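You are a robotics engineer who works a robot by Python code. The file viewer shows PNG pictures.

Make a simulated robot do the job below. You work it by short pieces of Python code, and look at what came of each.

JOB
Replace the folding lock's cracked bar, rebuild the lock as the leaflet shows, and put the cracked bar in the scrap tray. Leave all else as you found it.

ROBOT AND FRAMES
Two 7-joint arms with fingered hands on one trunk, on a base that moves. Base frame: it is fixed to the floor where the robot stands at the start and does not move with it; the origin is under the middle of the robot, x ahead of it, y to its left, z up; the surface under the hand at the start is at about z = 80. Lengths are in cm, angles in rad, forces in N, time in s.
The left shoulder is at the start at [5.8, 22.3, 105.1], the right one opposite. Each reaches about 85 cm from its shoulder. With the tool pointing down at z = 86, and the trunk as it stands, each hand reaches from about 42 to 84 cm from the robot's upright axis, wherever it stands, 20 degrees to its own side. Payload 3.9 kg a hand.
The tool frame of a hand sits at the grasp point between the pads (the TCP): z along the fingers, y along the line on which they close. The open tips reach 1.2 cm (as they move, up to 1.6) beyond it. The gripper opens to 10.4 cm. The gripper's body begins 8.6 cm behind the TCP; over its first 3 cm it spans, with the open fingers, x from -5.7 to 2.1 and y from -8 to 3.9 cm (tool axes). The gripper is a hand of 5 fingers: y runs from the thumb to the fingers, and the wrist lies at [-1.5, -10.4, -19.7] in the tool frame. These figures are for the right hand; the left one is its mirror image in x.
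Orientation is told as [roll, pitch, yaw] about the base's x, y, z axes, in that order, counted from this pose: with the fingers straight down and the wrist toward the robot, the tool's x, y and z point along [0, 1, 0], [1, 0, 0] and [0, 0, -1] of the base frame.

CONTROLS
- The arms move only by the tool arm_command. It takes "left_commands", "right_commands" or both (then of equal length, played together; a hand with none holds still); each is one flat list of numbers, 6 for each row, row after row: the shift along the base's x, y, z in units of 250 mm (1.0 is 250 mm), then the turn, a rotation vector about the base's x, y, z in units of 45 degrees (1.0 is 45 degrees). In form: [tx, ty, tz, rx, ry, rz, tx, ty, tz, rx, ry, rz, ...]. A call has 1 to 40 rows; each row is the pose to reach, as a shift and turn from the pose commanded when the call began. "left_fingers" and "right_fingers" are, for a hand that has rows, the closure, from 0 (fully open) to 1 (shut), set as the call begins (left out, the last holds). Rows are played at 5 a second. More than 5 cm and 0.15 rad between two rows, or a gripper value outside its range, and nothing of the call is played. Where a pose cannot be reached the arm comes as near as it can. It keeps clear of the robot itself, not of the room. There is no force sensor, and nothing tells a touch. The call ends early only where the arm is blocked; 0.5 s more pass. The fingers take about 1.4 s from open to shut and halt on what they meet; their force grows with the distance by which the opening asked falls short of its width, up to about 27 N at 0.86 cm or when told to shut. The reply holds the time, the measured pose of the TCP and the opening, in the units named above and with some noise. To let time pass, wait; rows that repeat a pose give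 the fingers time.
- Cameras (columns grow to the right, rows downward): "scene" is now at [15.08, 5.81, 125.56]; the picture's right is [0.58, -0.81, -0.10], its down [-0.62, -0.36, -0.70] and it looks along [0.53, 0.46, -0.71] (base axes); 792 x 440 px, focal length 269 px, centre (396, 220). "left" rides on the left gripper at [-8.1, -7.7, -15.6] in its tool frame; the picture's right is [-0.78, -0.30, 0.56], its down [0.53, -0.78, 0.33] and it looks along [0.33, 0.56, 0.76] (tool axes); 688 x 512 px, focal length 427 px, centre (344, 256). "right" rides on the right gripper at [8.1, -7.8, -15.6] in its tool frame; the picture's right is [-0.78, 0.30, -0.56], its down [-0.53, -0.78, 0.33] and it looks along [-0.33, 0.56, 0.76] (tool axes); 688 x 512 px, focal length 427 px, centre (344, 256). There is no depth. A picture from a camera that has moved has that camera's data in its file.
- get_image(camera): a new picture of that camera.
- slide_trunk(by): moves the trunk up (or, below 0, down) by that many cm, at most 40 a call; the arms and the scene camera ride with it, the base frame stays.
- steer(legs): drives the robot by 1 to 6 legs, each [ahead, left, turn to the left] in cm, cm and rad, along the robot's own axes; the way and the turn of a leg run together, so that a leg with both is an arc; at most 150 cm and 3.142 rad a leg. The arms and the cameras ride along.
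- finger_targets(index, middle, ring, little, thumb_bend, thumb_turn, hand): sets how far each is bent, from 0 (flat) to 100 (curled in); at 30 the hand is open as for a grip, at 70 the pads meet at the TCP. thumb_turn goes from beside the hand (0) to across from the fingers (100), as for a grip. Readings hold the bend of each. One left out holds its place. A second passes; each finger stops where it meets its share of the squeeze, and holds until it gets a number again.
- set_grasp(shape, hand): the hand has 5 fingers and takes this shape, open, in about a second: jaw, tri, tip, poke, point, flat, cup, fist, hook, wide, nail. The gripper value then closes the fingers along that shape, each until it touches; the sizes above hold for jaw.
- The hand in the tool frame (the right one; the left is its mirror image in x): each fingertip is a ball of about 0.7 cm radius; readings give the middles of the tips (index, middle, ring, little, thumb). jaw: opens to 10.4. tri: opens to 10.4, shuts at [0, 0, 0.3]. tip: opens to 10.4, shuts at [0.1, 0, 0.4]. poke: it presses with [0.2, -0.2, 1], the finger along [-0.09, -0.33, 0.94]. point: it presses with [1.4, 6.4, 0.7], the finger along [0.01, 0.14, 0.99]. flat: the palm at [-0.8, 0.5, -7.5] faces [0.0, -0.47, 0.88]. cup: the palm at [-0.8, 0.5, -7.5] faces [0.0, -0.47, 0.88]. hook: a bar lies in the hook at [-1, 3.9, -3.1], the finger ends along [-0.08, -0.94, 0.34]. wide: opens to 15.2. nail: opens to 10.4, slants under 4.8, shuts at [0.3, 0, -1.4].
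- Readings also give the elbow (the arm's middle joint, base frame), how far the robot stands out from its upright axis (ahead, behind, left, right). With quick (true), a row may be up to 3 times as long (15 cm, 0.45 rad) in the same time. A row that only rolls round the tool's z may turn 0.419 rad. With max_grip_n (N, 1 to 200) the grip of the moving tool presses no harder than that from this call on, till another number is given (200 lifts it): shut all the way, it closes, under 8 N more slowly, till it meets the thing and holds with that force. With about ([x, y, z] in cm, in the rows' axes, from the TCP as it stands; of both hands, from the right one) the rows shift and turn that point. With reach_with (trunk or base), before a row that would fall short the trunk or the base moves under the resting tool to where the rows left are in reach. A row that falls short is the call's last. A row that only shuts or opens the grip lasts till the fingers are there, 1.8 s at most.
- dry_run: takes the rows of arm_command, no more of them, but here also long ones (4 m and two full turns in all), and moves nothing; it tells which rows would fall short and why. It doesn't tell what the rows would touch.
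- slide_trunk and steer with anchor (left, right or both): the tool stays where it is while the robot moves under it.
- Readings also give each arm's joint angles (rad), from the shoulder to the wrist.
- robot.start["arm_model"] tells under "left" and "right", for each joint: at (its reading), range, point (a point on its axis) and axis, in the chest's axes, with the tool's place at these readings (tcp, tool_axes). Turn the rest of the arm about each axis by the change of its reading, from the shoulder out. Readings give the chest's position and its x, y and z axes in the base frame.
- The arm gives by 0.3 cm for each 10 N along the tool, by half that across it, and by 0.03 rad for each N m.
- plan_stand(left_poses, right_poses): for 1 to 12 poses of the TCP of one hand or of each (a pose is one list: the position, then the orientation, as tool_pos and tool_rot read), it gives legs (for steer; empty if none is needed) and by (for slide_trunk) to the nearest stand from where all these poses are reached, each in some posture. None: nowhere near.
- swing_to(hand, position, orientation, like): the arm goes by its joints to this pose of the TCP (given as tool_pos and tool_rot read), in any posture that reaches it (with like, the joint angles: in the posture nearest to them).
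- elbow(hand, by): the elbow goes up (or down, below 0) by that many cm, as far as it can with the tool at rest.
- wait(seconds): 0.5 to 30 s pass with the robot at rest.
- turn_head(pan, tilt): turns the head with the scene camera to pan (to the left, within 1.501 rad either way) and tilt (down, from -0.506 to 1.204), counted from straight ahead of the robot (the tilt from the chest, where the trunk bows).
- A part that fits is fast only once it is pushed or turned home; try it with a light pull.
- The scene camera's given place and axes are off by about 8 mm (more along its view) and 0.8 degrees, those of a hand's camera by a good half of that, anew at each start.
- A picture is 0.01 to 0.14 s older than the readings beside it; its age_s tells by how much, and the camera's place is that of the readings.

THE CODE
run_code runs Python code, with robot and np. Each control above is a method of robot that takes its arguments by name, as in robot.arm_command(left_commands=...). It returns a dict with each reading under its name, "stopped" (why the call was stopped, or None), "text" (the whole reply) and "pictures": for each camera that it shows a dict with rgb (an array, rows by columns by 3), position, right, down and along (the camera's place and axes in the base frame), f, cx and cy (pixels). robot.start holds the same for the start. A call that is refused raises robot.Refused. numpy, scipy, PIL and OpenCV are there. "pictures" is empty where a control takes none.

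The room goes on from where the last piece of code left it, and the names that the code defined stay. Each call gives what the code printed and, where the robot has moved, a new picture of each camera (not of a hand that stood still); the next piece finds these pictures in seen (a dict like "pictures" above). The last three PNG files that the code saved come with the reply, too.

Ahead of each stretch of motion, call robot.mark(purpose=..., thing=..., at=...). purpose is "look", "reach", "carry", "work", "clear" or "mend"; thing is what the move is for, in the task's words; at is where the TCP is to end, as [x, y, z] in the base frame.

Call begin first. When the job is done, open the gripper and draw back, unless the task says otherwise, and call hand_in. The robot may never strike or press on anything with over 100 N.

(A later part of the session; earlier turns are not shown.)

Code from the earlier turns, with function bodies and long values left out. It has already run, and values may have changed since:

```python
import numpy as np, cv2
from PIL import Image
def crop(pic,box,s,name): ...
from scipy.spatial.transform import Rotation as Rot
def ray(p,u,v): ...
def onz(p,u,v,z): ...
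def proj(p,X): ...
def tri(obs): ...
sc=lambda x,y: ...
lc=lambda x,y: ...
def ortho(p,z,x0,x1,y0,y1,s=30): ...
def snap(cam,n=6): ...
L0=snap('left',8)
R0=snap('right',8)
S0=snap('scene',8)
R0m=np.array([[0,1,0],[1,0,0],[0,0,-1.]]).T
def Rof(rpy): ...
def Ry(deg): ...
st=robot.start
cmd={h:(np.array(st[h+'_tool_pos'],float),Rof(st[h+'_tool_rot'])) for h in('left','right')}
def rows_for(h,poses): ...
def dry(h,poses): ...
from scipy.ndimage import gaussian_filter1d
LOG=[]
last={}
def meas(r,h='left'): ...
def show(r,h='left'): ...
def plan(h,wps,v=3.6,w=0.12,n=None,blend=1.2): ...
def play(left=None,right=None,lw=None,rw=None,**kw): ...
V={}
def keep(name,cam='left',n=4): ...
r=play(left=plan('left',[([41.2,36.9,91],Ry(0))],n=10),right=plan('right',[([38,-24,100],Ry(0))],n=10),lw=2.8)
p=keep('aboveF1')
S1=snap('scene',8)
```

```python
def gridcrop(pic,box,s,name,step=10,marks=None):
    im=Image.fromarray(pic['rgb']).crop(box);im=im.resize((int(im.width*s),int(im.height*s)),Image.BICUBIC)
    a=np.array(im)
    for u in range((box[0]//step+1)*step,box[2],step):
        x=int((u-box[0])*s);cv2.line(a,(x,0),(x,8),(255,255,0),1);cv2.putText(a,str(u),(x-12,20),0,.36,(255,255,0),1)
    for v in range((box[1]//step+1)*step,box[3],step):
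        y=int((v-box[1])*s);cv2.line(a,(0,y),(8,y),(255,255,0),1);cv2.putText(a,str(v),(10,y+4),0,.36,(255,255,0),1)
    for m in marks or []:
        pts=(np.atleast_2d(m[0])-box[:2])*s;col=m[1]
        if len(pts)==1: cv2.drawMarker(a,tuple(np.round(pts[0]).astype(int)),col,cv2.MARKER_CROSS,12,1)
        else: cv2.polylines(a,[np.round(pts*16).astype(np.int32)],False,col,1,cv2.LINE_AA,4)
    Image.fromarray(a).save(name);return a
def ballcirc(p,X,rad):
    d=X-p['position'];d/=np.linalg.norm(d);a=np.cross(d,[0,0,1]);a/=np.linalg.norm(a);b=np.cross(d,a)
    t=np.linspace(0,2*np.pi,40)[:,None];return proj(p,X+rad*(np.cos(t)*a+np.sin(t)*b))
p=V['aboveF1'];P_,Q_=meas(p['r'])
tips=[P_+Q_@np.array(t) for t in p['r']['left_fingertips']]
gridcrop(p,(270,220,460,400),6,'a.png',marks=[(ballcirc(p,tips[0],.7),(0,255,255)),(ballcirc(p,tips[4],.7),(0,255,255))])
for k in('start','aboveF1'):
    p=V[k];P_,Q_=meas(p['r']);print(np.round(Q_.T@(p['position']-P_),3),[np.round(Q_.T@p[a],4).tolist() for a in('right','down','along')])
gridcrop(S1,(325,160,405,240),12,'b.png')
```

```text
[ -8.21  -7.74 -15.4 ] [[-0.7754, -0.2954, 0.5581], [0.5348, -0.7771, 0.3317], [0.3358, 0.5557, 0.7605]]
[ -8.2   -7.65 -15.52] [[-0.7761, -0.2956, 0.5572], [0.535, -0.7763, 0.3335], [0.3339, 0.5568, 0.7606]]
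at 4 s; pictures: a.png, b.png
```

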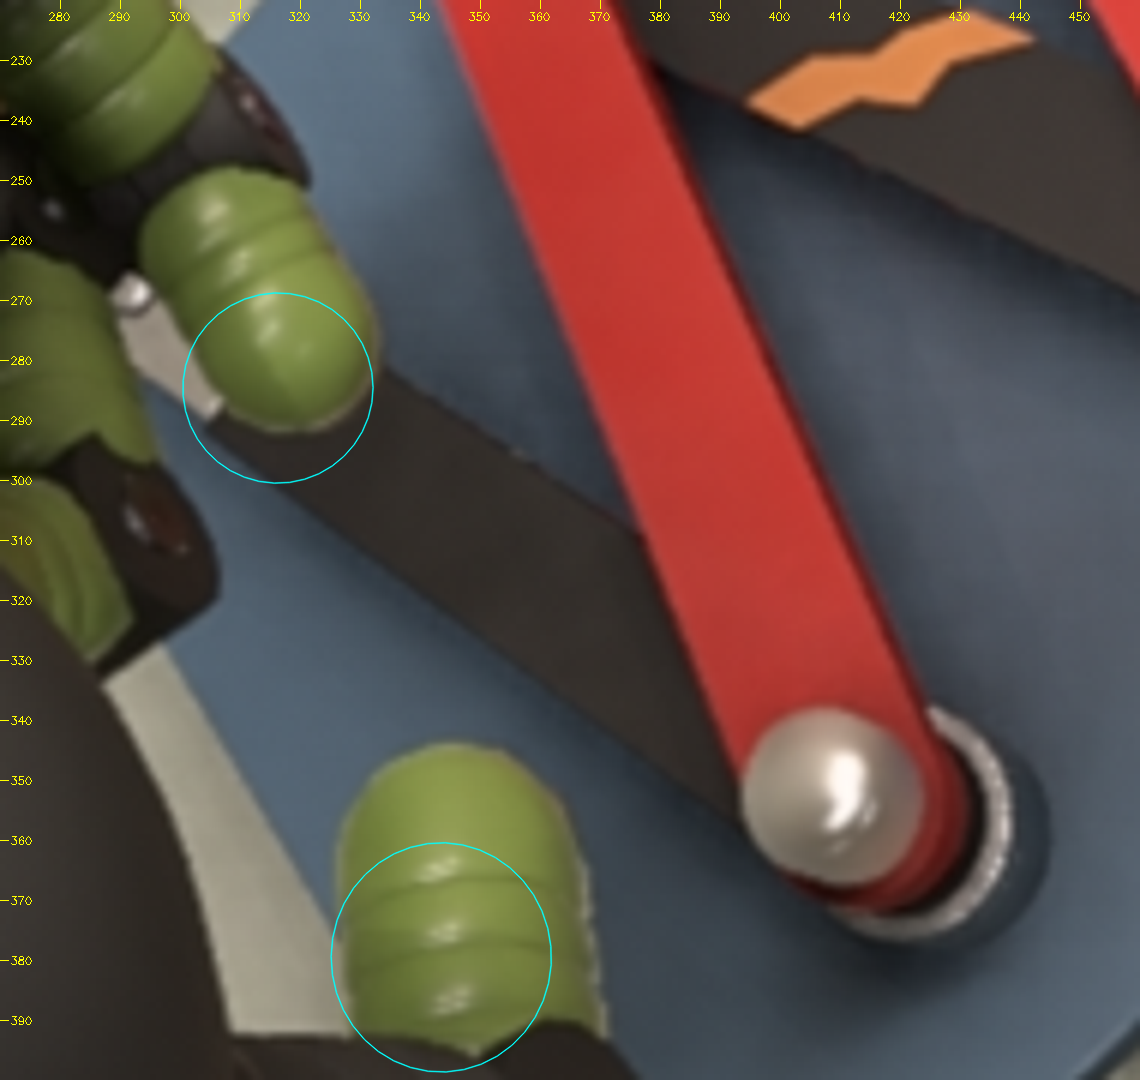

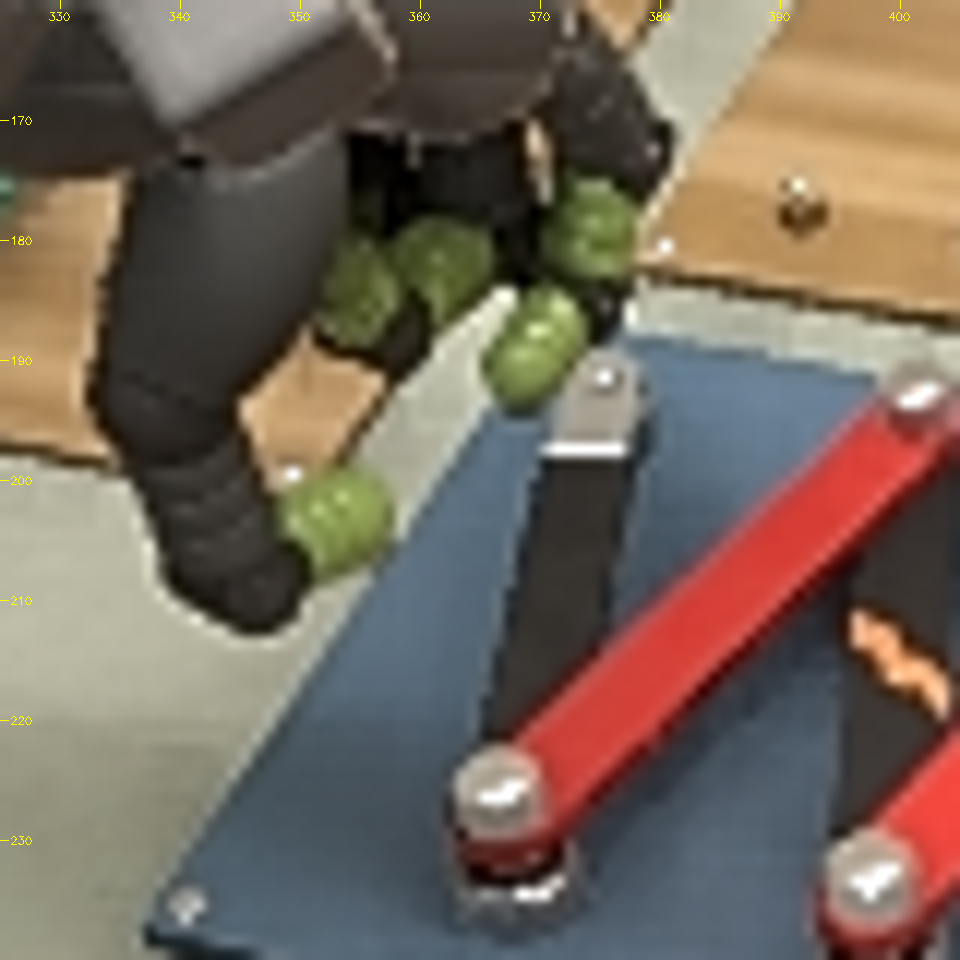

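```python
a=ortho(V['start'],80.5,34,70,14,50,30);b=ortho(V['aboveF1'],80.5,34,70,14,50,30)
def grid(a,x1,y1,s,step=2):
    a=a.copy()
    for x in range(int(x1)-int(a.shape[0]/s),int(x1)+1):
        if x%step==0:
            v=int((x1-x)*s);cv2.line(a,(0,v),(10,v),(255,255,0),1);cv2.putText(a,str(x),(12,v+4),0,.4,(255,255,0),1)
    for y in range(int(y1)-int(a.shape[1]/s),int(y1)+1):
        if y%step==0:
            u=int((y1-y)*s);cv2.line(a,(u,0),(u,10),(255,255,0),1);cv2.putText(a,str(y),(u-8,22),0,.4,(255,255,0),1)
    return a
Image.fromarray(grid(a,70,50,30)).save('a.png');Image.fromarray(grid(b,70,50,30)).save('b.png')
```

```text
at 4 s; pictures: a.png, b.png
```

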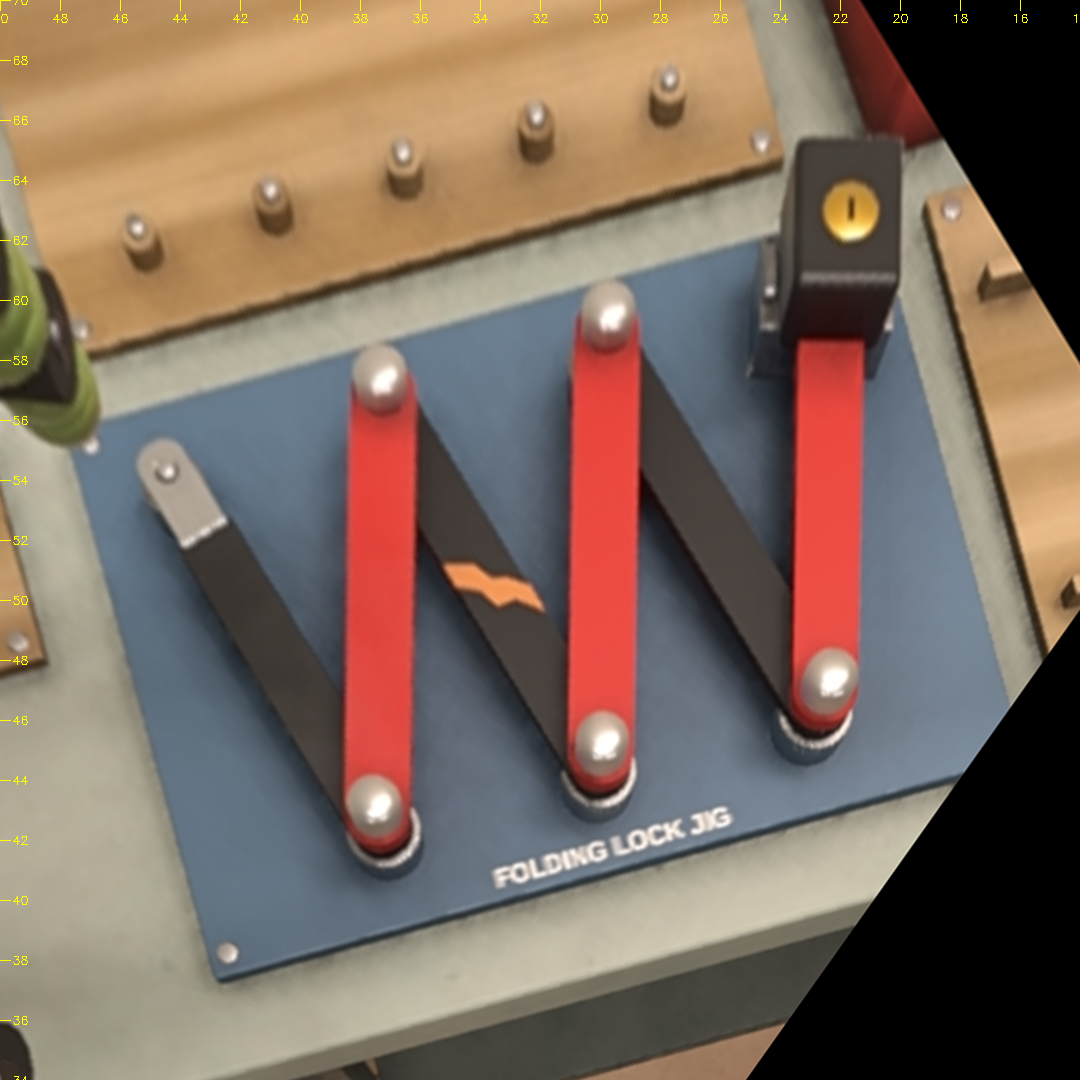

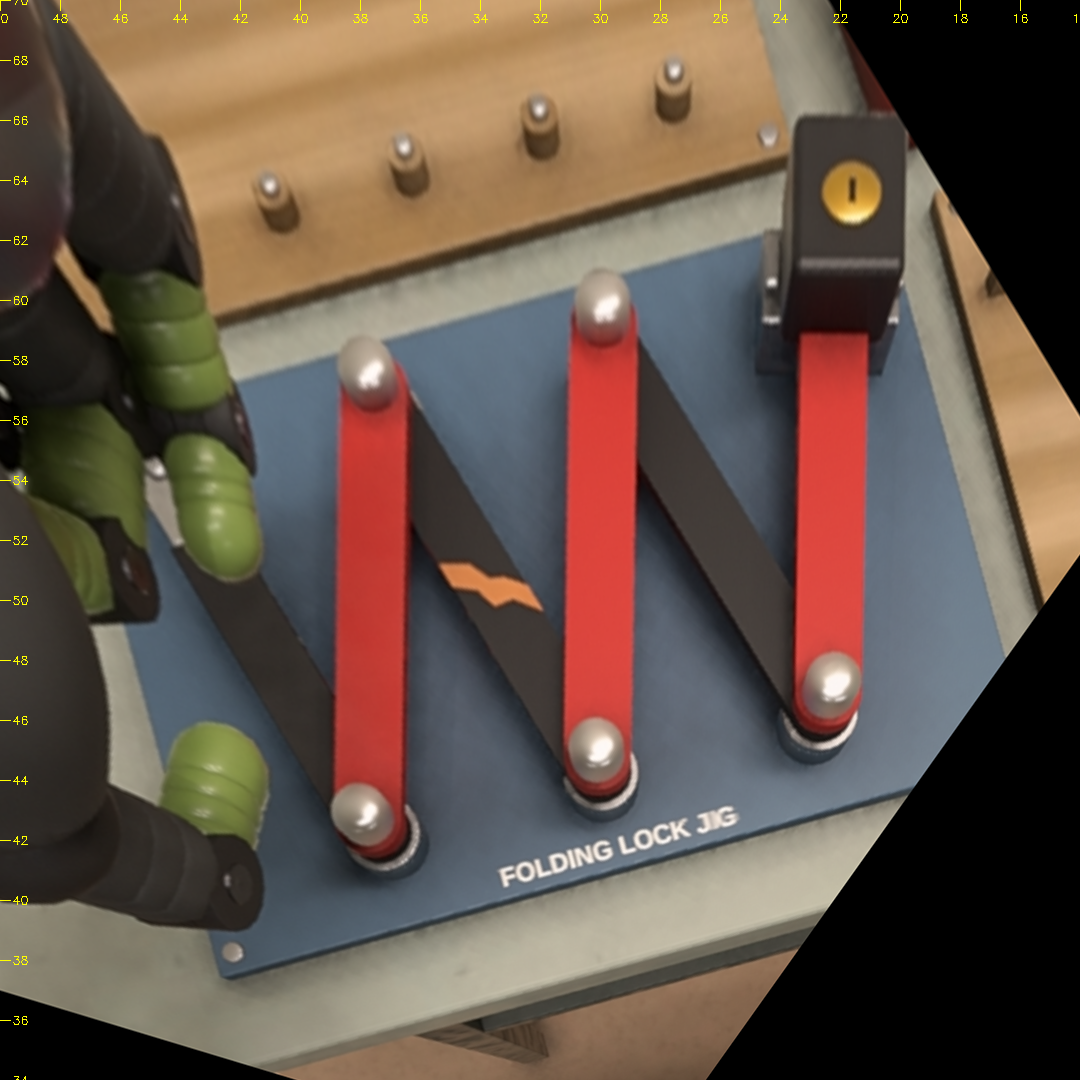

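```python
def to(pos,yaw=None,h='left',w=None,n=None,v=3.6,hold=0,**kw):
    Q=cmd[h][1] if yaw is None else (Ry(yaw) if np.isscalar(yaw) else yaw)
    ps=plan(h,[(pos,Q)],v=v,n=n);ps+= [ps[-1]]*hold
    return play(**{h:ps,h[0]+'w':w},**kw)
r=to([41.2,36.9,86.0],n=4)
p=keep('F1_86');P_,Q_=meas(r)
print(np.round(Q_.T@(p['position']-P_),3),[np.round(Q_.T@p[a],4).tolist() for a in('right','down','along')])
gridcrop(p,(270,220,460,400),6,'a.png')
```

```text
t 5.3 stopped None pos [41.16 36.61 86.13] err [-0.04 -0.29  0.13] rot [-0.004, 0.0, 0.0] w 2.83 tips [-0.26, 2.26, -1.4] [-0.23, -2.22, -1.57] chest [1.89, -0.05, 105.61]
[ -8.21  -7.62 -15.56] [[-0.7762, -0.2964, 0.5564], [0.535, -0.7766, 0.3326], [0.3334, 0.5559, 0.7614]]
at 5 s; pictures: scene, left, a.png
```

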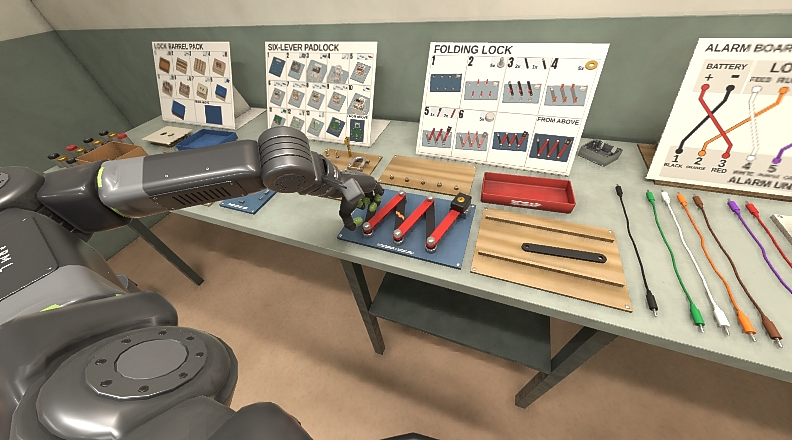

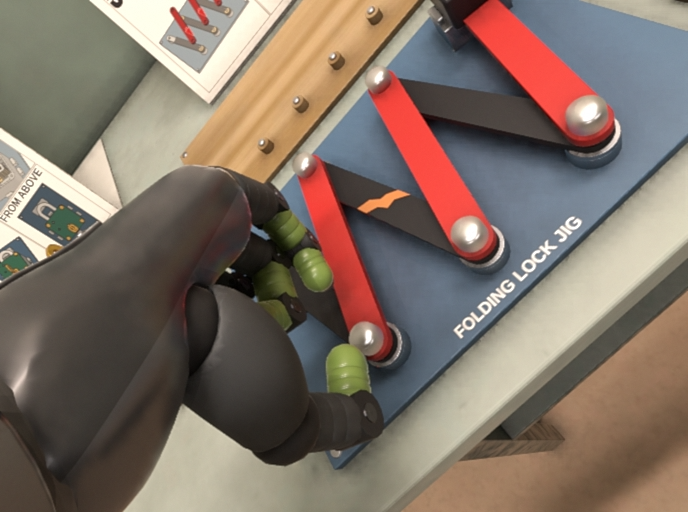

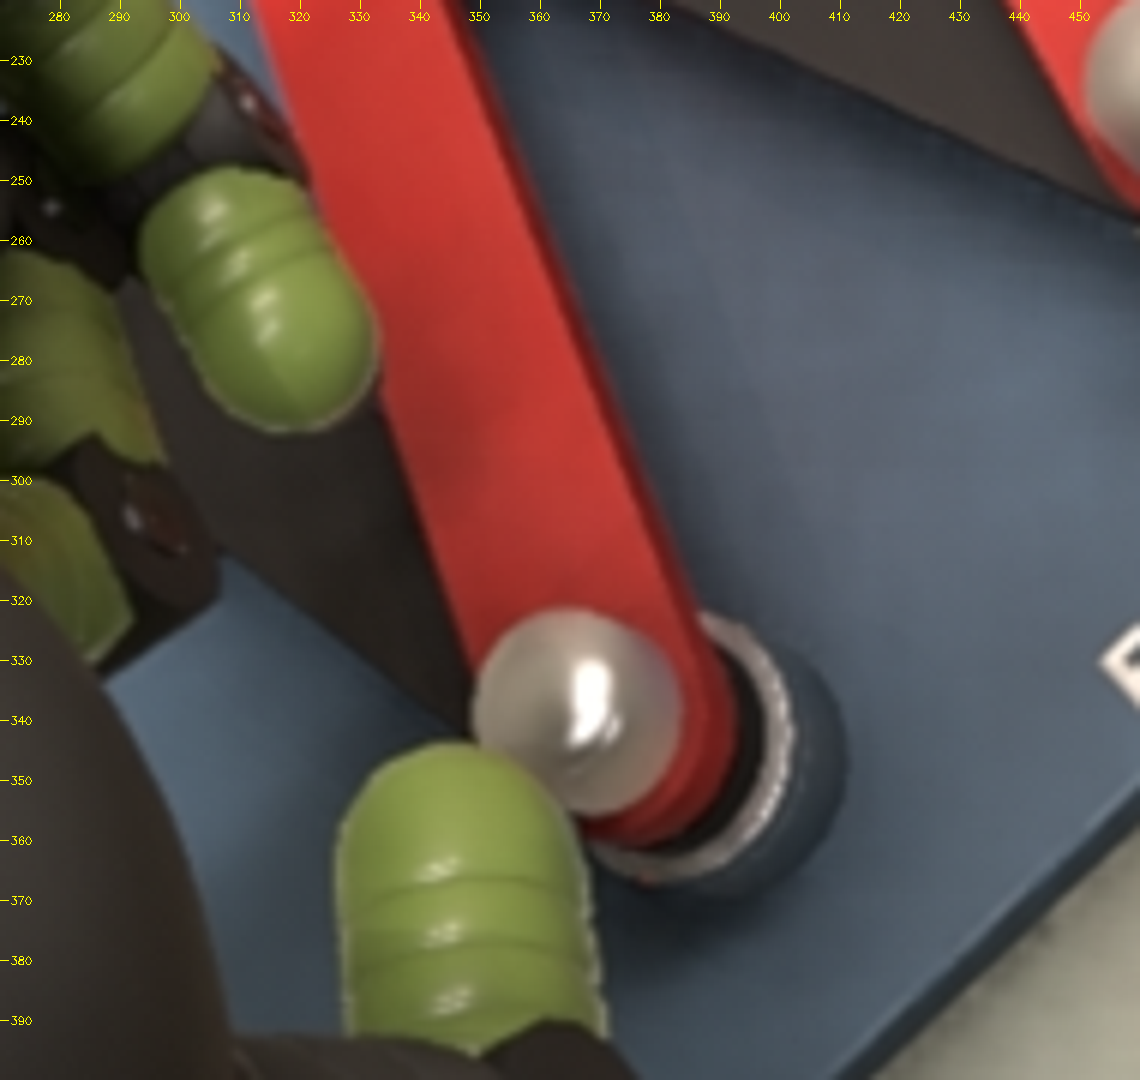

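```python
from scipy.optimize import least_squares
from scipy.ndimage import map_coordinates, gaussian_filter
HE=np.zeros(6);DV={}
def camR(p):
    M=np.array([p['right'],p['down'],p['along']]).T
    u,_,vt=np.linalg.svd(M);return u@vt
def corr(p,he=None,dv=None):
    he=HE if he is None else he
    d=he+(np.zeros(6) if dv is None else dv)
    M=p.get('_M')
    if M is None: M=p['_M']=camR(p)
    M2=M@Rot.from_rotvec(d[3:]).as_matrix()
    q=dict(p);q['position']=p['position']+M@d[:3];q['right'],q['down'],q['along']=M2.T;return q
def C(k): return corr(V[k],None,DV.get(k))
def patch(p,X,hs,e1=(1,0,0),e2=(0,1,0),res=.03):
    t=np.arange(-hs,hs+1e-6,res);A,B=np.meshgrid(t,t,indexing='ij')
    W=np.asarray(X)+A[...,None]*np.array(e1)+B[...,None]*np.array(e2)
    uv=proj(p,W).astype(np.float32)
    if uv[...,0].min()<1 or uv[...,1].min()<1 or uv[...,0].max()>p['rgb'].shape[1]-1 or uv[...,1].max()>p['rgb'].shape[0]-1 or (X-p['position'])@p['along']<3: return None
    return cv2.GaussianBlur(cv2.remap(p['rgb'].astype(np.float32),uv[...,0]-.5,uv[...,1]-.5,cv2.INTER_CUBIC),(0,0),.04/res)
def track(p,pref,X,hs,e1=(1,0,0),e2=(0,1,0),srch=.6,res=.03):
    a=patch(pref,X,hs,e1,e2,res);b=patch(p,X,hs+srch,e1,e2,res)
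    if a is None or b is None:return None,0
    m=cv2.matchTemplate(b,a,cv2.TM_CCOEFF_NORMED);i,j=np.unravel_index(m.argmax(),m.shape)
    if i in(0,m.shape[0]-1) or j in(0,m.shape[1]-1):return None,0
    w=m[i-1:i+2,j-1:j+2].astype(float)
    g=np.array([w[2,1]-w[0,1],w[1,2]-w[1,0]])/2;hxy=(w[2,2]+w[0,0]-w[0,2]-w[2,0])/4
    H=np.array([[w[2,1]+w[0,1]-2*w[1,1],hxy],[hxy,w[1,2]+w[1,0]-2*w[1,1]]])
    d=np.clip(-np.linalg.solve(H-1e-9*np.eye(2),g),-1,1)
    sh=(np.array([i,j])+d)*res-srch
    return proj(p,X+sh[0]*np.array(e1)+sh[1]*np.array(e2)),float(m.max())
FE={}
def addf(n,ref,uv,z,hs,grp=None,e=((1,0,0),(0,1,0))):
    X=onz(C(ref),uv[0],uv[1],z);FE[n]=dict(ref=ref,X=X,hs=hs,grp=grp,e=e,obs={ref:np.array(uv,float)})
def addw(n,ref,xy0,z,hs,grp=None):  # xy0 read from the ortho picture at z=80.5
    addf(n,ref,proj(V[ref],[xy0[0],xy0[1],80.5]),z,hs,grp)
o=lambda u,v:(70-v/30,50-u/30)
addw('tF','aboveF1',o(525,873),80.3,.8,'jig');addw('tG','aboveF1',o(600,850),80.3,.8,'jig');addw('tK','aboveF1',o(665,833),80.3,.8,'jig');addw('tJ','aboveF1',o(720,819),80.3,.8,'jig')
addw('scFL','aboveF1',o(232,952),80.4,.55);addw('corFL','aboveF1',o(226,972),80.2,.5)
addw('crack','aboveF1',o(490,587),82.3,.7);addw('key','aboveF1',o(852,191),85.5,1.1)
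addw('scP','aboveF1',o(768,135),80.3,.6,'brd')
for i,uv in enumerate([(269,185),(403,146),(538,108),(674,70)]): addw('peg%d'%(i+2),'aboveF1',o(*uv),81.8,.35,'peg')
addw('peg1','start',o(136,226),81.8,.35,'peg')
for k in FE:
    f=FE[k]
    for vn in V:
        if vn in(f['ref'],'nailopen'):continue
        uv,s=track(C(vn),C(f['ref']),f['X'],f['hs'],*f['e'])
        print(k,vn,None if uv is None else uv-proj(C(vn),f['X']),round(s,3))
        if s>.9:f['obs'][vn]=uv
Image.fromarray(np.hstack([V[k]['rgb'][:260,:420] for k in('start','aboveF1','F1_86')])).save('a.png')
```

```text
tF start [-1.76  1.01] 0.964
tF F1_86 [-1.77 -1.8 ] 0.988
tG start [-1.95  1.21] 0.966
tG F1_86 [-1.94 -1.71] 0.994
tK start [-2.1   1.29] 0.98
tK F1_86 [-2.   -1.67] 0.994
tJ start [-2.23  1.38] 0.991
tJ F1_86 [-2.18 -1.57] 0.973
scFL start [-1.48  0.88] 0.983
scFL F1_86 [-1.02  0.78] 0.59
corFL start [-1.39  0.97] 0.946
corFL F1_86 [-1.12 -2.31] 0.966
crack start [-1.6   1.76] 0.996
crack F1_86 [-0.9  -1.01] 0.997
key start [-2.29  2.58] 0.992
key F1_86 None 0
scP start [-1.23  2.35] 0.951
scP F1_86 None 0
peg2 start [-1.78  1.74] 0.972
peg2 F1_86 [ 0.53 -0.3 ] 0.988
peg3 start [-1.75  1.93] 0.952
peg3 F1_86 [ 0.31 -0.01] 0.987
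peg4 start [-1.88  2.03] 0.958
peg4 F1_86 [-0.03  0.04] 0.978
peg5 start [-1.89  2.28] 0.954
peg5 F1_86 None 0
peg1 aboveF1 [ 1.85 -4.25] 0.545
peg1 F1_86 [-0.07  0.66] 0.246
at 5 s; pictures: a.png
```

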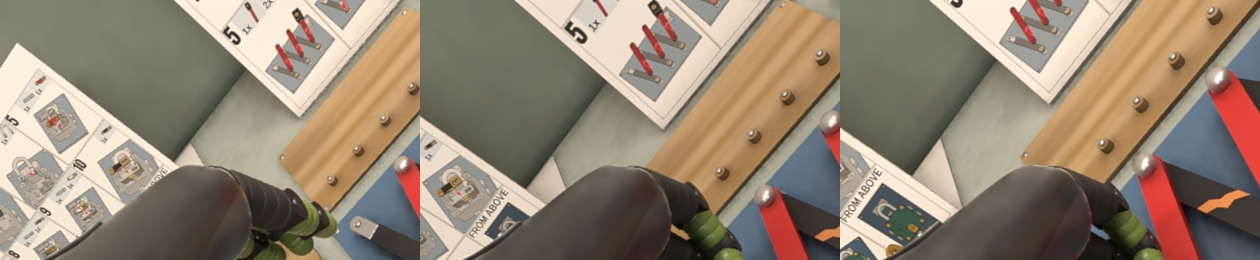

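```python
def addtri(n,obs,hs,e=((1,0,0),(0,1,0)),grp=None):
    X,e_=tri([(C(k),u,v) for k,u,v in obs]);k,u,v=obs[0];c=C(k);o_,d=ray(c,u,v);X=o_+d*((X-o_)@d)
    FE[n]=dict(ref=k,X=X,hs=hs,grp=grp,e=e,obs={k:np.array([u,v],float)});print(n,X,e_)
th=np.radians(16);ea=np.array([np.cos(th),np.sin(th),0]);eb=np.array([-np.sin(th),np.cos(th),0]);eu=ea*.45+np.array([0,0,.89])
addtri('lf5',[('aboveF1',224,66),('start',289,66),('F1_86',183,35)],1.5,(eu,eb))
addtri('lfc',[('aboveF1',245,124),('start',301,113),('F1_86',210,99)],.9,(eu,eb))
addtri('scBL',[('F1_86',185,156),('start',282,157)],.6,grp='brd')
addtri('pl10',[('aboveF1',48,195),('start',130,166)],2,(eu,eb))
addtri('plA',[('aboveF1',96,214),('F1_86',20,177)],1.5,(eu,eb))
def trackall(views=None,thr=.9,srch=.6,quiet=True):
    for k,f in FE.items():
        if f.get('gone'):continue
        for vn in views or V:
            if vn in(f['ref'],'nailopen'):continue
            uv,s=track(C(vn),C(f['ref']),f['X'],f['hs'],*f['e'],srch=srch)
            if not quiet:print(k,vn,None if uv is None else uv-proj(C(vn),f['X']),round(s,3))
            if s>thr:f['obs'][vn]=uv
            else:f['obs'].pop(vn,None)
trackall()
print({k:list(f['obs']) for k,f in FE.items()})
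TIPOBS=[('aboveF1',0,(318.5,277.3),2.)]
def BA(sp=.02,sr=.001,verbose=True):
    global HE
    fs=[k for k in FE if len(FE[k]['obs'])>1];vs=sorted({v for k in fs for v in FE[k]['obs']});gs=sorted({FE[k]['grp'] for k in fs if FE[k]['grp']})
    x0=np.r_[HE,np.concatenate([DV.get(v,np.zeros(6)) for v in vs]),np.concatenate([FE[k]['X'] for k in fs]),[np.mean([FE[k]['X'][2] for k in fs if FE[k]['grp']==g]) for g in gs]]
    def un(x):
        return x[:6],x[6:6+6*len(vs)].reshape(-1,6),x[6+6*len(vs):6+6*len(vs)+3*len(fs)].reshape(-1,3),x[6+6*len(vs)+3*len(fs):]
    idx={v:[i for i,k in enumerate(fs) if v in FE[k]['obs']] for v in vs};ob={v:np.array([FE[fs[i]]['obs'][v] for i in idx[v]]) for v in vs}
    def res(x):
        he,dv,X,gz=un(x);out=[((proj(corr(V[v],he,d),X[idx[v]])-ob[v])/.15).ravel() for v,d in zip(vs,dv)]
        out+=[he/[.3,.3,.4,.006,.006,.006],(dv/[sp,sp,sp,sr,sr,sr]).ravel(),[(X[i,2]-gz[gs.index(FE[k]['grp'])])/.01 for i,k in enumerate(fs) if FE[k]['grp']]]
        for v,i,uv,s in TIPOBS:
            P_,Q_=meas(V[v]['r']);out.append((proj(corr(V[v],he),P_+Q_@np.array(V[v]['r']['left_fingertips'][i]))-uv)/s)
        return np.concatenate(out)
    s=least_squares(res,x0,loss='soft_l1',f_scale=2,x_scale='jac');he,dv,X,gz=un(s.x);HE=he.copy()
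    for v,d in zip(vs,dv):DV[v]=d.copy()
    for k,x in zip(fs,X):FE[k]['X']=x.copy()
    sd=np.sqrt(np.diag(np.linalg.pinv(s.jac.T@s.jac)));n=sum(o.size for o in ob.values())
    print('HE',np.round(HE,4).tolist(),'sd',np.round(sd[:6],4).tolist(),'rms px',np.sqrt(np.mean(s.fun[:n]**2))*.15,dict(zip(gs,np.round(gz,2))))
    if verbose:
        for v in vs:print(v,len(idx[v]),np.round(DV[v][:3],3).tolist(),np.round(DV[v][3:]*1e3,1).tolist())
        for k,x,e in zip(fs,X,un(sd)[2]):print(k,x,e)
BA();trackall();BA()
```

```text
lf5 [76.89 42.26 86.39] [array([-0.5,  2.6]), array([ 0.1, -2. ]), array([ 0.5, -0.2])]
lfc [76.07 45.57 80.43] [array([-0.7,  0.7]), array([ 0.2, -1. ]), array([0.6, 0.5])]
scBL [71.77 50.79 80.15] [array([0. , 0.5]), array([-0. , -0.4])]
pl10 [77.37 68.54 89.94] [array([-2.2, -3.7]), array([1.6, 3.2])]
plA [57.49 50.38 94.37] [array([ 1.7, -2.9]), array([-2.1,  3.2])]
{'tF': ['aboveF1', 'start', 'F1_86'], 'tG': ['aboveF1', 'start', 'F1_86'], 'tK': ['aboveF1', 'start', 'F1_86'], 'tJ': ['aboveF1', 'start', 'F1_86'], 'scFL': ['aboveF1', 'start'], 'corFL': ['aboveF1', 'start', 'F1_86'], 'crack': ['aboveF1', 'start', 'F1_86'], 'key': ['aboveF1', 'start'], 'scP': ['aboveF1', 'start'], 'peg2': ['aboveF1', 'start', 'F1_86'], 'peg3': ['aboveF1', 'start', 'F1_86'], 'peg4': ['aboveF1', 'start', 'F1_86'], 'peg5': ['aboveF1', 'start'], 'peg1': ['start'], 'lf5': ['aboveF1', 'start'], 'lfc': ['aboveF1', 'start', 'F1_86'], 'scBL': ['F1_86', 'start'], 'pl10': ['aboveF1', 'start'], 'plA': ['aboveF1']}
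HE [-0.0853, 0.4891, -0.0401, 0.0105, -0.0, 0.0042] sd [0.1017, 0.1233, 0.3992, 0.0044, 0.0029, 0.0048] rms px 0.049128860616540405 {'brd': np.float64(80.47), 'jig': np.float64(80.55), 'peg': np.float64(81.48)}
F1_86 11 [0.006, 0.015, -0.024] [-0.9, -0.3, -0.1]
aboveF1 16 [-0.017, -0.013, 0.053] [-0.2, -0.7, 0.7]
start 17 [0.009, -0.002, -0.012] [1.7, 1.1, -0.4]
tF [40.75 32.76 80.55] [0.23 0.18 0.32]
tG [41.49 30.26 80.55] [0.24 0.18 0.32]
tK [42.04 28.1  80.55] [0.24 0.18 0.32]
tJ [42.49 26.27 80.55] [0.24 0.18 0.32]
scFL [38.24 42.55 80.44] [0.24 0.19 0.32]
corFL [37.61 42.87 80.22] [0.24 0.19 0.31]
crack [49.13 33.5  82.3 ] [0.24 0.18 0.32]
key [58.14 22.9  85.08] [0.34 0.21 0.37]
scP [65.46 24.42 80.47] [0.32 0.22 0.36]
peg2 [62.74 40.67 81.48] [0.26 0.21 0.34]
peg3 [63.96 36.35 81.48] [0.26 0.21 0.34]
peg4 [65.17 32.   81.49] [0.26 0.21 0.34]
peg5 [66.35 27.61 81.48] [0.27 0.22 0.34]
lf5 [79.09 42.9  85.55] [0.36 0.27 0.37]
lfc [75.79 45.41 80.76] [0.33 0.25 0.37]
scBL [71.37 50.6  80.47] [0.32 0.24 0.36]
pl10 [76.5  67.56 90.51] [0.39 0.3  0.37]
HE [-0.0789, 0.4874, -0.0389, 0.0104, -0.0004, 0.0045] sd [0.102, 0.1237, 0.3992, 0.0044, 0.0029, 0.0049] rms px 0.06263542906596334 {'brd': np.float64(80.5), 'jig': np.float64(80.55), 'peg': np.float64(81.49)}
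F1_86 11 [0.007, 0.016, -0.025] [-0.9, -0.4, -0.1]
aboveF1 16 [-0.018, -0.015, 0.054] [-0.2, -0.6, 0.7]
start 17 [0.01, -0.001, -0.011] [1.8, 1.1, -0.5]
tF [40.75 32.76 80.55] [0.23 0.18 0.32]
tG [41.49 30.27 80.55] [0.24 0.18 0.32]
tK [42.04 28.1  80.55] [0.24 0.18 0.32]
tJ [42.49 26.27 80.55] [0.24 0.18 0.32]
scFL [38.24 42.56 80.45] [0.24 0.19 0.32]
corFL [37.61 42.87 80.24] [0.24 0.19 0.31]
crack [49.12 33.51 82.31] [0.24 0.18 0.32]
key [58.14 22.9  85.07] [0.34 0.21 0.38]
scP [65.42 24.43 80.5 ] [0.32 0.22 0.36]
peg2 [62.73 40.66 81.49] [0.26 0.21 0.34]
peg3 [63.95 36.35 81.49] [0.26 0.21 0.34]
peg4 [65.16 32.   81.49] [0.26 0.21 0.34]
peg5 [66.33 27.61 81.49] [0.27 0.22 0.34]
lf5 [79.05 42.89 85.56] [0.36 0.27 0.37]
lfc [75.78 45.41 80.76] [0.33 0.25 0.37]
scBL [71.35 50.6  80.5 ] [0.32 0.24 0.36]
pl10 [76.5  67.55 90.53] [0.39 0.3  0.37]
at 5 s; pictures: none, as the robot has not moved
```

```python
def edge_search(p,uv,nrm,rng=2.5,sig=.6,chan=None):
    key='_g%s'%sig
    if key not in p: p[key]=gaussian_filter(p['rgb'].astype(float),(sig,sig,0))
    g=p[key];t=np.arange(-rng-.5,rng+.51,.25)
    pts=uv[:,None,:]+t[None,:,None]*nrm[:,None,:]
    prof=np.stack([map_coordinates(g[...,c],[pts[...,1]-.5,pts[...,0]-.5],order=3,mode='nearest',prefilter=True) for c in range(3)],-1)
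    dd=prof[:,4:]-prof[:,:-4]
    d=np.linalg.norm(dd,axis=-1) if chan is None else dd@np.array(chan,float)
    tt=t[2:-2];i=d.argmax(1);ok=(i>0)&(i<len(tt)-1);i=np.clip(i,1,len(tt)-2);k=np.arange(len(i))
    a,b,c=d[k,i-1],d[k,i],d[k,i+1];off=tt[i]+.25*np.clip((a-c)/(2*(a-2*b+c)-1e-9),-1,1)
    ok&=(uv[:,0]>4)&(uv[:,0]<p['rgb'].shape[1]-4)&(uv[:,1]>4)&(uv[:,1]<p['rgb'].shape[0]-4)
    return uv+off[:,None]*nrm,b,ok
def normals(uv):
    t=np.gradient(uv,axis=0);t/=np.linalg.norm(t,axis=1)[:,None]+1e-9;return np.c_[t[:,1],-t[:,0]]
def handmask(p):
    a=p['rgb'].astype(int);m=((a[...,1]>a[...,2]+22)&(a[...,1]>a[...,0]-2)).astype(np.uint8)
    return cv2.dilate(m,np.ones((7,7),np.uint8))
def edgefit(model,x0,prior,rngs=(4,2.5,1.5,1.5),minmag=12,verbose=True):
    """model(x)-> list of (cam, uv curve[, chan]); fits x to picture edges"""
    x=np.array(x0,float);prior=np.array(prior,float);x0=x.copy()
    for rng in rngs:
        tg=[]
        for m in model(x):
            p,uv=m[:2];n=normals(uv);q,mag,ok=edge_search(p,uv,n,rng,chan=m[2] if len(m)>2 else None)
            if '_hm' not in p:p['_hm']=handmask(p)
            ii=np.clip(uv.astype(int),0,[p['rgb'].shape[1]-1,p['rgb'].shape[0]-1])
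            tg.append((q,n,ok&(mag>minmag)&(p['_hm'][ii[:,1],ii[:,0]]==0)))
        def res(x): return np.concatenate([(((m[1]-q)*n).sum(1)[ok])/.3 for m,(q,n,ok) in zip(model(x),tg)]+[(x-x0)/prior])
        s=least_squares(res,x,loss='cauchy',f_scale=1.2);x=s.x
    if verbose:print('fit',np.round(x,3).tolist(),'sd',np.round(np.sqrt(np.diag(np.linalg.pinv(s.jac.T@s.jac))),3).tolist(),'n',len(s.fun)-len(x),'mad px',round(np.median(abs(s.fun[:-len(x)]))*.3,2))
    return x
def circ(c,r,z,a0=0,a1=360,n=40):
    t=np.radians(np.linspace(a0,a1,n));return np.c_[c[0]+r*np.cos(t),c[1]+r*np.sin(t),np.full(n,z)]
def line(a,b,z,off=0,t0=0,t1=1,n=30):
    a=np.array(a[:2]);b=np.array(b[:2]);d=(b-a)/np.linalg.norm(b-a);nn=np.array([-d[1],d[0]])
    t=np.linspace(t0,t1,n)[:,None];return np.c_[a+t*(b-a)+off*nn,np.full(n,z)]
def stadium(a,b,r,z):
    h=np.degrees(np.arctan2(b[1]-a[1],b[0]-a[0]))
    c=np.r_[circ(a,r,z,h+90,h+270,20),circ(b,r,z,h-90,h+90,20)];return np.r_[c,c[:1]]
from scipy.spatial import ConvexHull
def hull(p,X,n=60):
    uv=proj(p,X);h=uv[ConvexHull(uv).vertices];c=uv.mean(0)
    ang=np.linspace(0,2*np.pi,n,endpoint=False);D=np.c_[np.cos(ang),np.sin(ang)]
    eq=ConvexHull(uv).equations;den=D@eq[:,:2].T;num=-(eq[:,2]+eq[:,:2]@c)
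    t=np.where(den>1e-9,num/np.maximum(den,1e-9),1e9).min(1);return c+t[:,None]*D
def capshape(c,z,r,h,d):
    return np.concatenate([circ(c,r,z,n=48)]+[circ(c,r*np.cos(a),z+h+d*np.sin(a),n=48) for a in np.linspace(0,1.5,9)])
CS={k:C(k) for k in('start','aboveF1','F1_86')}
pins0=[]
for uv in[(363,815),(367,373),(596,750),(602,306),(832,685)]:
    pins0+=list(onz(CS['aboveF1'],*proj(V['aboveF1'],[*o(*uv),80.5]),83.35)[:2])
print(np.array(pins0))
def mcap(x):
    return [(c,hull(c,capshape(x[2*i:2*i+2],x[10],x[11],x[12],x[13]))) for c in CS.values() for i in range(5)]
xc=edgefit(mcap,pins0+[82.9,.8,.45,.4],[1]*10+[1,.2,.3,.3])
c=CS['F1_86'];gridcrop(c,(280,40,640,390),3.3,'a.png',20,marks=[(m[1],(0,255,255)) for m in mcap(xc) if m[0] is c])
```

```text
[41.68 37.12 54.85 36.91 43.54 30.2  56.79 29.9  45.41 23.19]
fit [41.715, 37.157, 54.859, 36.895, 43.57, 30.199, 56.77, 29.903, 45.438, 23.204, 82.929, 0.801, 0.694, 0.306] sd [0.007, 0.006, 0.016, 0.007, 0.008, 0.002, 0.018, 0.004, 0.009, 0.004, 0.015, 0.002, 0.012, 0.032] n 828 mad px 0.13
at 5 s; pictures: a.png
```

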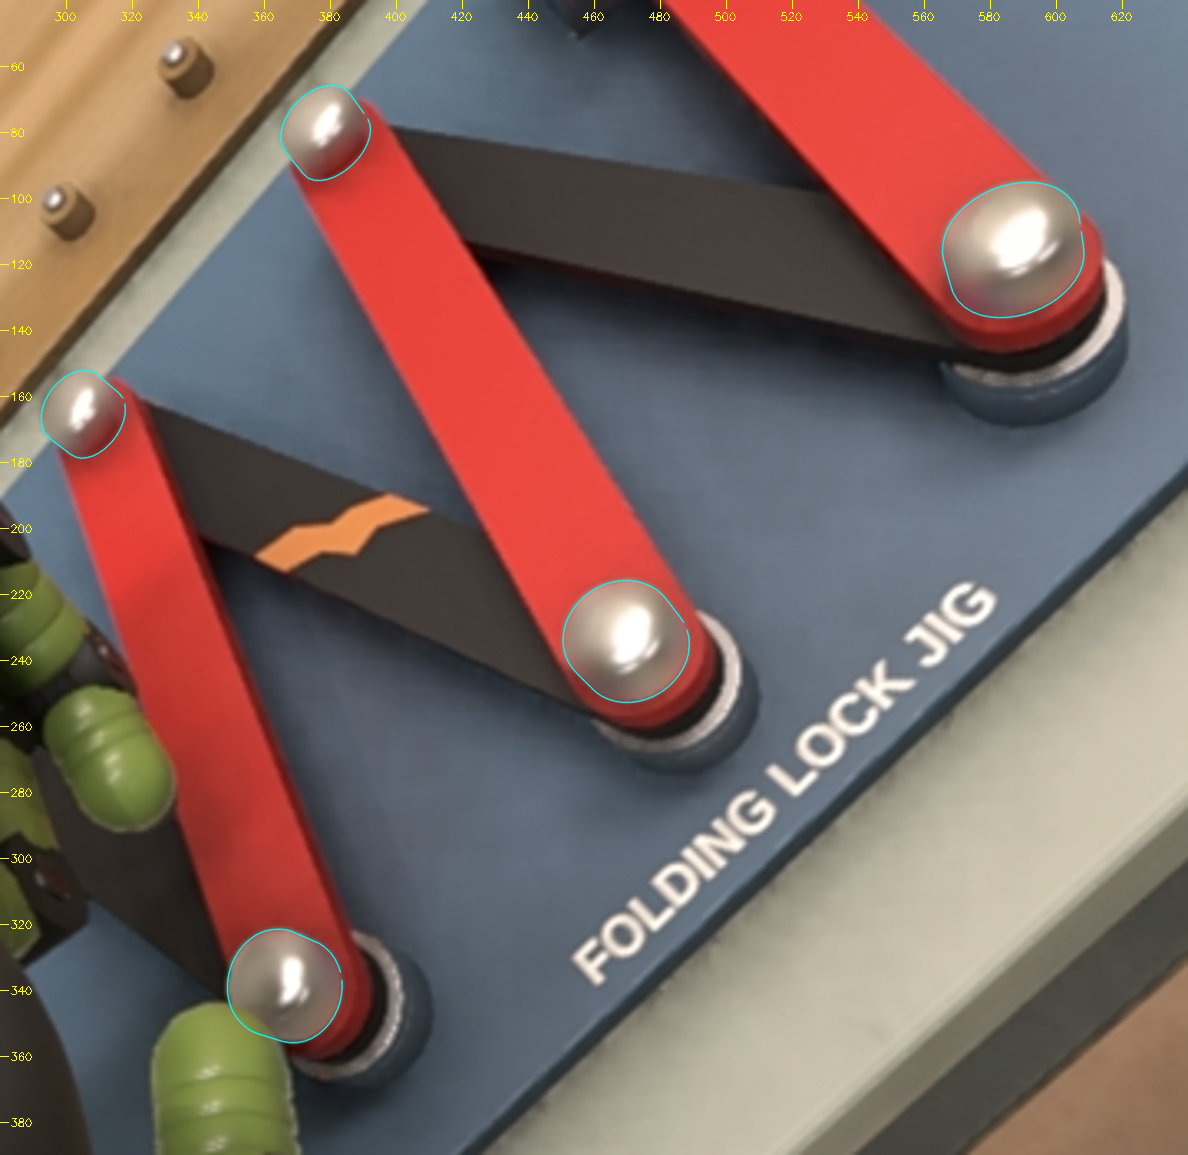

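```python
def mount():
    T=[];M=[]
    for r in [robot.start]+LOG:
        if 'left' in r['pictures']:
            p=r['pictures']['left'];P_,Q_=meas(r);T.append(Q_.T@(p['position']-P_));M.append(Q_.T@camR(p))
    return np.mean(T,0),Rot.from_matrix(np.array(M)).mean().as_matrix(),np.std(T,0),len(T)
MT,MR=mount()[:2]
def tcp_of(k):
    c=corr(V[k],np.zeros(6),DV.get(k));Q=np.array([c['right'],c['down'],c['along']]).T@MR.T
    return c['position']-Q@MT,Q
def locate(k,sp=.04,sr=.0015,srch=.6):
    trackall([k],srch=srch);fs=[f for f in FE.values() if k in f['obs'] and len(f['obs'])>2]
    if fs:
        X=np.array([f['X'] for f in fs]);ob=np.array([f['obs'][k] for f in fs])
        s=least_squares(lambda d:np.r_[((proj(corr(V[k],None,d),X)-ob)/.2).ravel(),d/[sp,sp,sp,sr,sr,sr]],np.zeros(6),loss='soft_l1',f_scale=2,x_scale='jac')
        DV[k]=s.x;rms=np.sqrt(np.mean(s.fun[:-6]**2))*.2
    else: rms=0
    P_,Q_=tcp_of(k);print(k,'feat',len(fs),'rms',round(rms,2),'tcp',P_,'rpy',np.round(Rot.from_matrix(Q_@R0m.T).as_euler('xyz'),4).tolist(),'err',P_-cmd['left'][0]);return P_,Q_
def look(k,n=4):
    keep(k,n=n);return locate(k)
P_,Q_=locate('F1_86');ERR=P_-cmd['left'][0]
PIN=dict(zip(['F1','B1','F2','B2','F3'],xc[:10].reshape(5,2)))
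r=to(np.array([41.62,37.41,82.95])-ERR,n=4)
P_,Q_=look('F1_83')
c=C('F1_83');gridcrop(c,(270,220,420,390),6,'a.png',marks=[(hull(c,capshape(PIN['F1'],*xc[10:])),(0,255,255))])
```

```text
F1_86 feat 10 rms 0.08 tcp [41.24 36.57 86.27] rpy [-0.0053, 0.0007, -0.0006] err [ 0.04 -0.33  0.27]
t 6.5 stopped None pos [41.49 37.52 82.84] err [-0.09 -0.22  0.16] rot [-0.004, 0.002, 0.0] w 2.83 tips [-0.26, 2.26, -1.4] [-0.23, -2.22, -1.57] chest [1.88, -0.04, 105.61]
F1_83 feat 10 rms 0.09 tcp [41.72 37.41 82.96] rpy [-0.0057, 0.0001, -0.0018] err [ 0.14 -0.32  0.29]
at 6 s; pictures: scene, left, a.png
```

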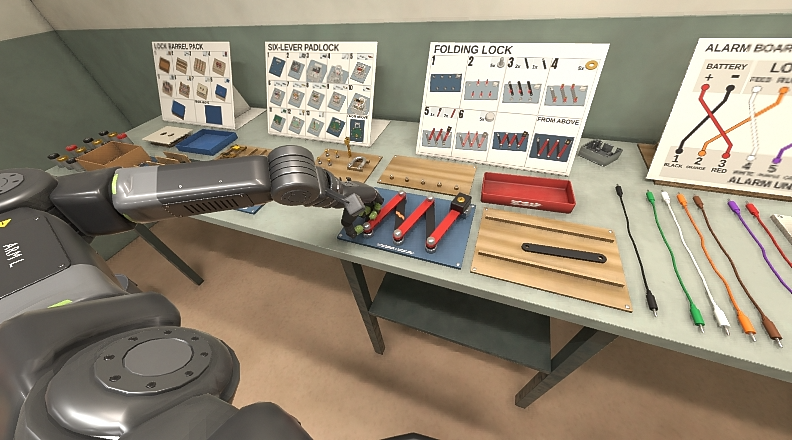

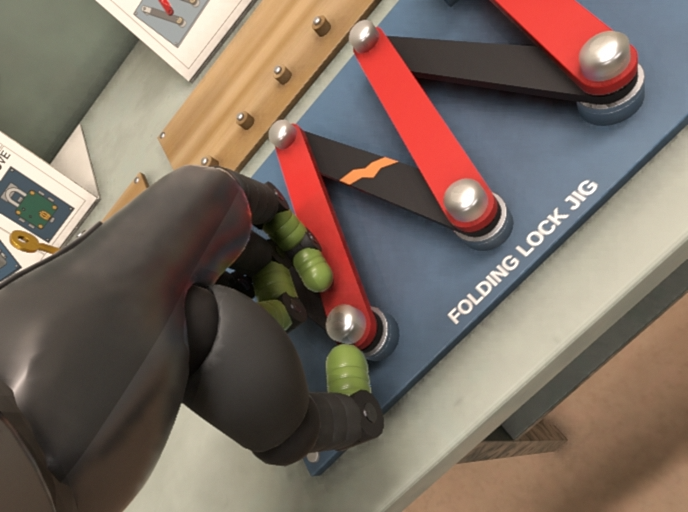

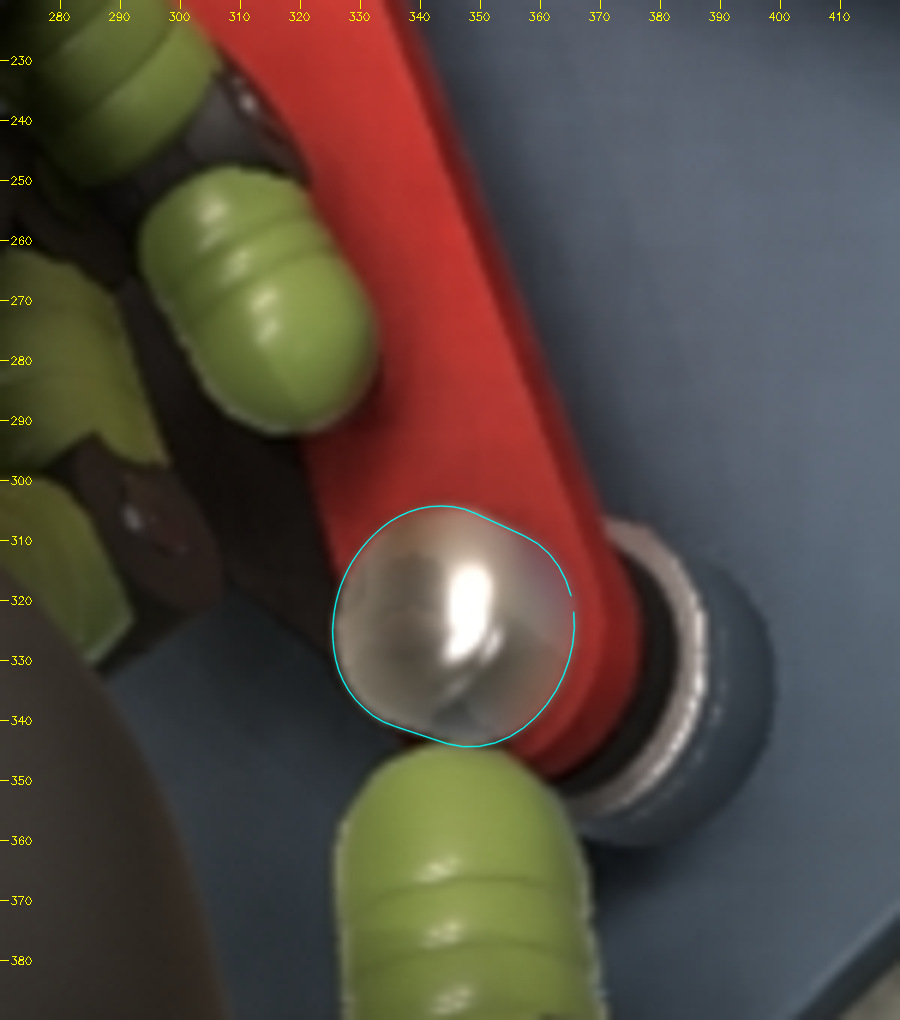

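```python
print(mount())
BA(sp=.04,sr=.0015,verbose=True)
for k in V:
    if k in DV:
        P_,Q_=tcp_of(k);print(k,P_,meas(V[k]['r'])[0],V[k]['position']-camR(V[k])@MR.T@MT, V[k]['r']['left_joint angles'],V[k]['r']['chest position'],V[k]['r']['robot x, y, heading'])
AM=robot.start['arm_model']['left']
def fk(r):
    q=np.array(r['left_joint angles'])-AM['at'];T=np.eye(4)
    for a,p,d in zip(AM['axis'],AM['point'],q):
        M=np.eye(4);M[:3,:3]=Rot.from_rotvec(np.array(a)/np.linalg.norm(a)*d).as_matrix();M[:3,3]=p-M[:3,:3]@p;T=T@M
    Cc=np.array(r['chest axes']).T
    return r['chest position']+Cc@(T[:3,:3]@AM['tcp']+T[:3,3])
for k in V:print(k,fk(V[k]['r']))
```

```text
(array([ -8.21,  -7.74, -15.4 ]), array([[-0.78,  0.53,  0.34],
       [-0.3 , -0.78,  0.56],
       [ 0.56,  0.33,  0.76]]), array([0., 0., 0.]), 1)
HE [-0.0513, 0.2919, -0.0421, -0.0004, -0.002, 0.0028] sd [0.1045, 0.118, 0.3989, 0.0042, 0.0032, 0.0048] rms px 0.06165677039905212 {'brd': np.float64(80.31), 'jig': np.float64(80.38), 'peg': np.float64(81.28)}
F1_83 10 [0.004, -0.106, -0.033] [1.7, 0.1, 0.5]
F1_86 11 [0.019, 0.093, 0.001] [-1.9, -1.0, -0.1]
aboveF1 16 [-0.027, 0.012, 0.091] [-1.4, -0.6, 0.5]
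start 17 [0.003, -0.009, -0.034] [1.7, 1.5, -0.8]
tF [40.69 32.85 80.38] [0.23 0.19 0.32]
tG [41.46 30.35 80.38] [0.24 0.19 0.32]
tK [42.02 28.18 80.38] [0.24 0.19 0.32]
tJ [42.49 26.35 80.38] [0.24 0.19 0.32]
scFL [38.07 42.64 80.41] [0.24 0.19 0.32]
corFL [37.43 42.95 80.2 ] [0.24 0.19 0.32]
crack [49.09 33.66 82.14] [0.24 0.19 0.32]
key [58.17 23.11 84.87] [0.34 0.21 0.38]
scP [65.33 24.73 80.31] [0.32 0.22 0.37]
peg2 [62.63 40.94 81.28] [0.27 0.21 0.34]
peg3 [63.85 36.62 81.28] [0.27 0.22 0.34]
peg4 [65.08 32.28 81.28] [0.28 0.22 0.34]
peg5 [66.25 27.9  81.28] [0.28 0.22 0.34]
lf5 [78.97 43.28 85.26] [0.38 0.27 0.37]
lfc [75.61 45.8  80.5 ] [0.34 0.26 0.37]
scBL [71.1  50.93 80.31] [0.33 0.25 0.37]
pl10 [76.19 67.9  90.35] [0.4  0.33 0.37]
start [34.49 40.3  99.55] [34.48 40.36 99.53] [34.48 40.36 99.53] [1.272, 1.925, -0.649, 2.278, 1.714, -1.244, 0.496] [1.81, 0.24, 105.65] [0.14, -0.11, -0.004]
aboveF1 [41.12 36.66 91.1 ] [40.98 36.6  91.05] [41.09 36.58 91.16] [1.091, 1.648, -0.728, 2.281, 1.326, -1.183, 0.723] [1.88, -0.04, 105.61] [0.14, -0.11, -0.004]
F1_86 [41.18 36.63 86.23] [41.16 36.61 86.13] [41.29 36.57 86.26] [0.998, 1.665, -0.831, 2.299, 1.18, -1.037, 0.789] [1.89, -0.05, 105.61] [0.14, -0.11, -0.004]
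F1_83 [41.63 37.49 82.9 ] [41.49 37.52 82.84] [41.54 37.58 82.84] [0.935, 1.662, -0.899, 2.265, 1.086, -0.935, 0.812] [1.88, -0.04, 105.61] [0.14, -0.11, -0.004]
start [34.34 40.06 99.63]
nailopen [34.37 40.   99.61]
aboveF1 [41.   36.38 91.16]
F1_86 [41.05 36.4  86.29]
F1_83 [41.45 37.32 82.9 ]
at 6 s; pictures: none, as the robot has not moved
```

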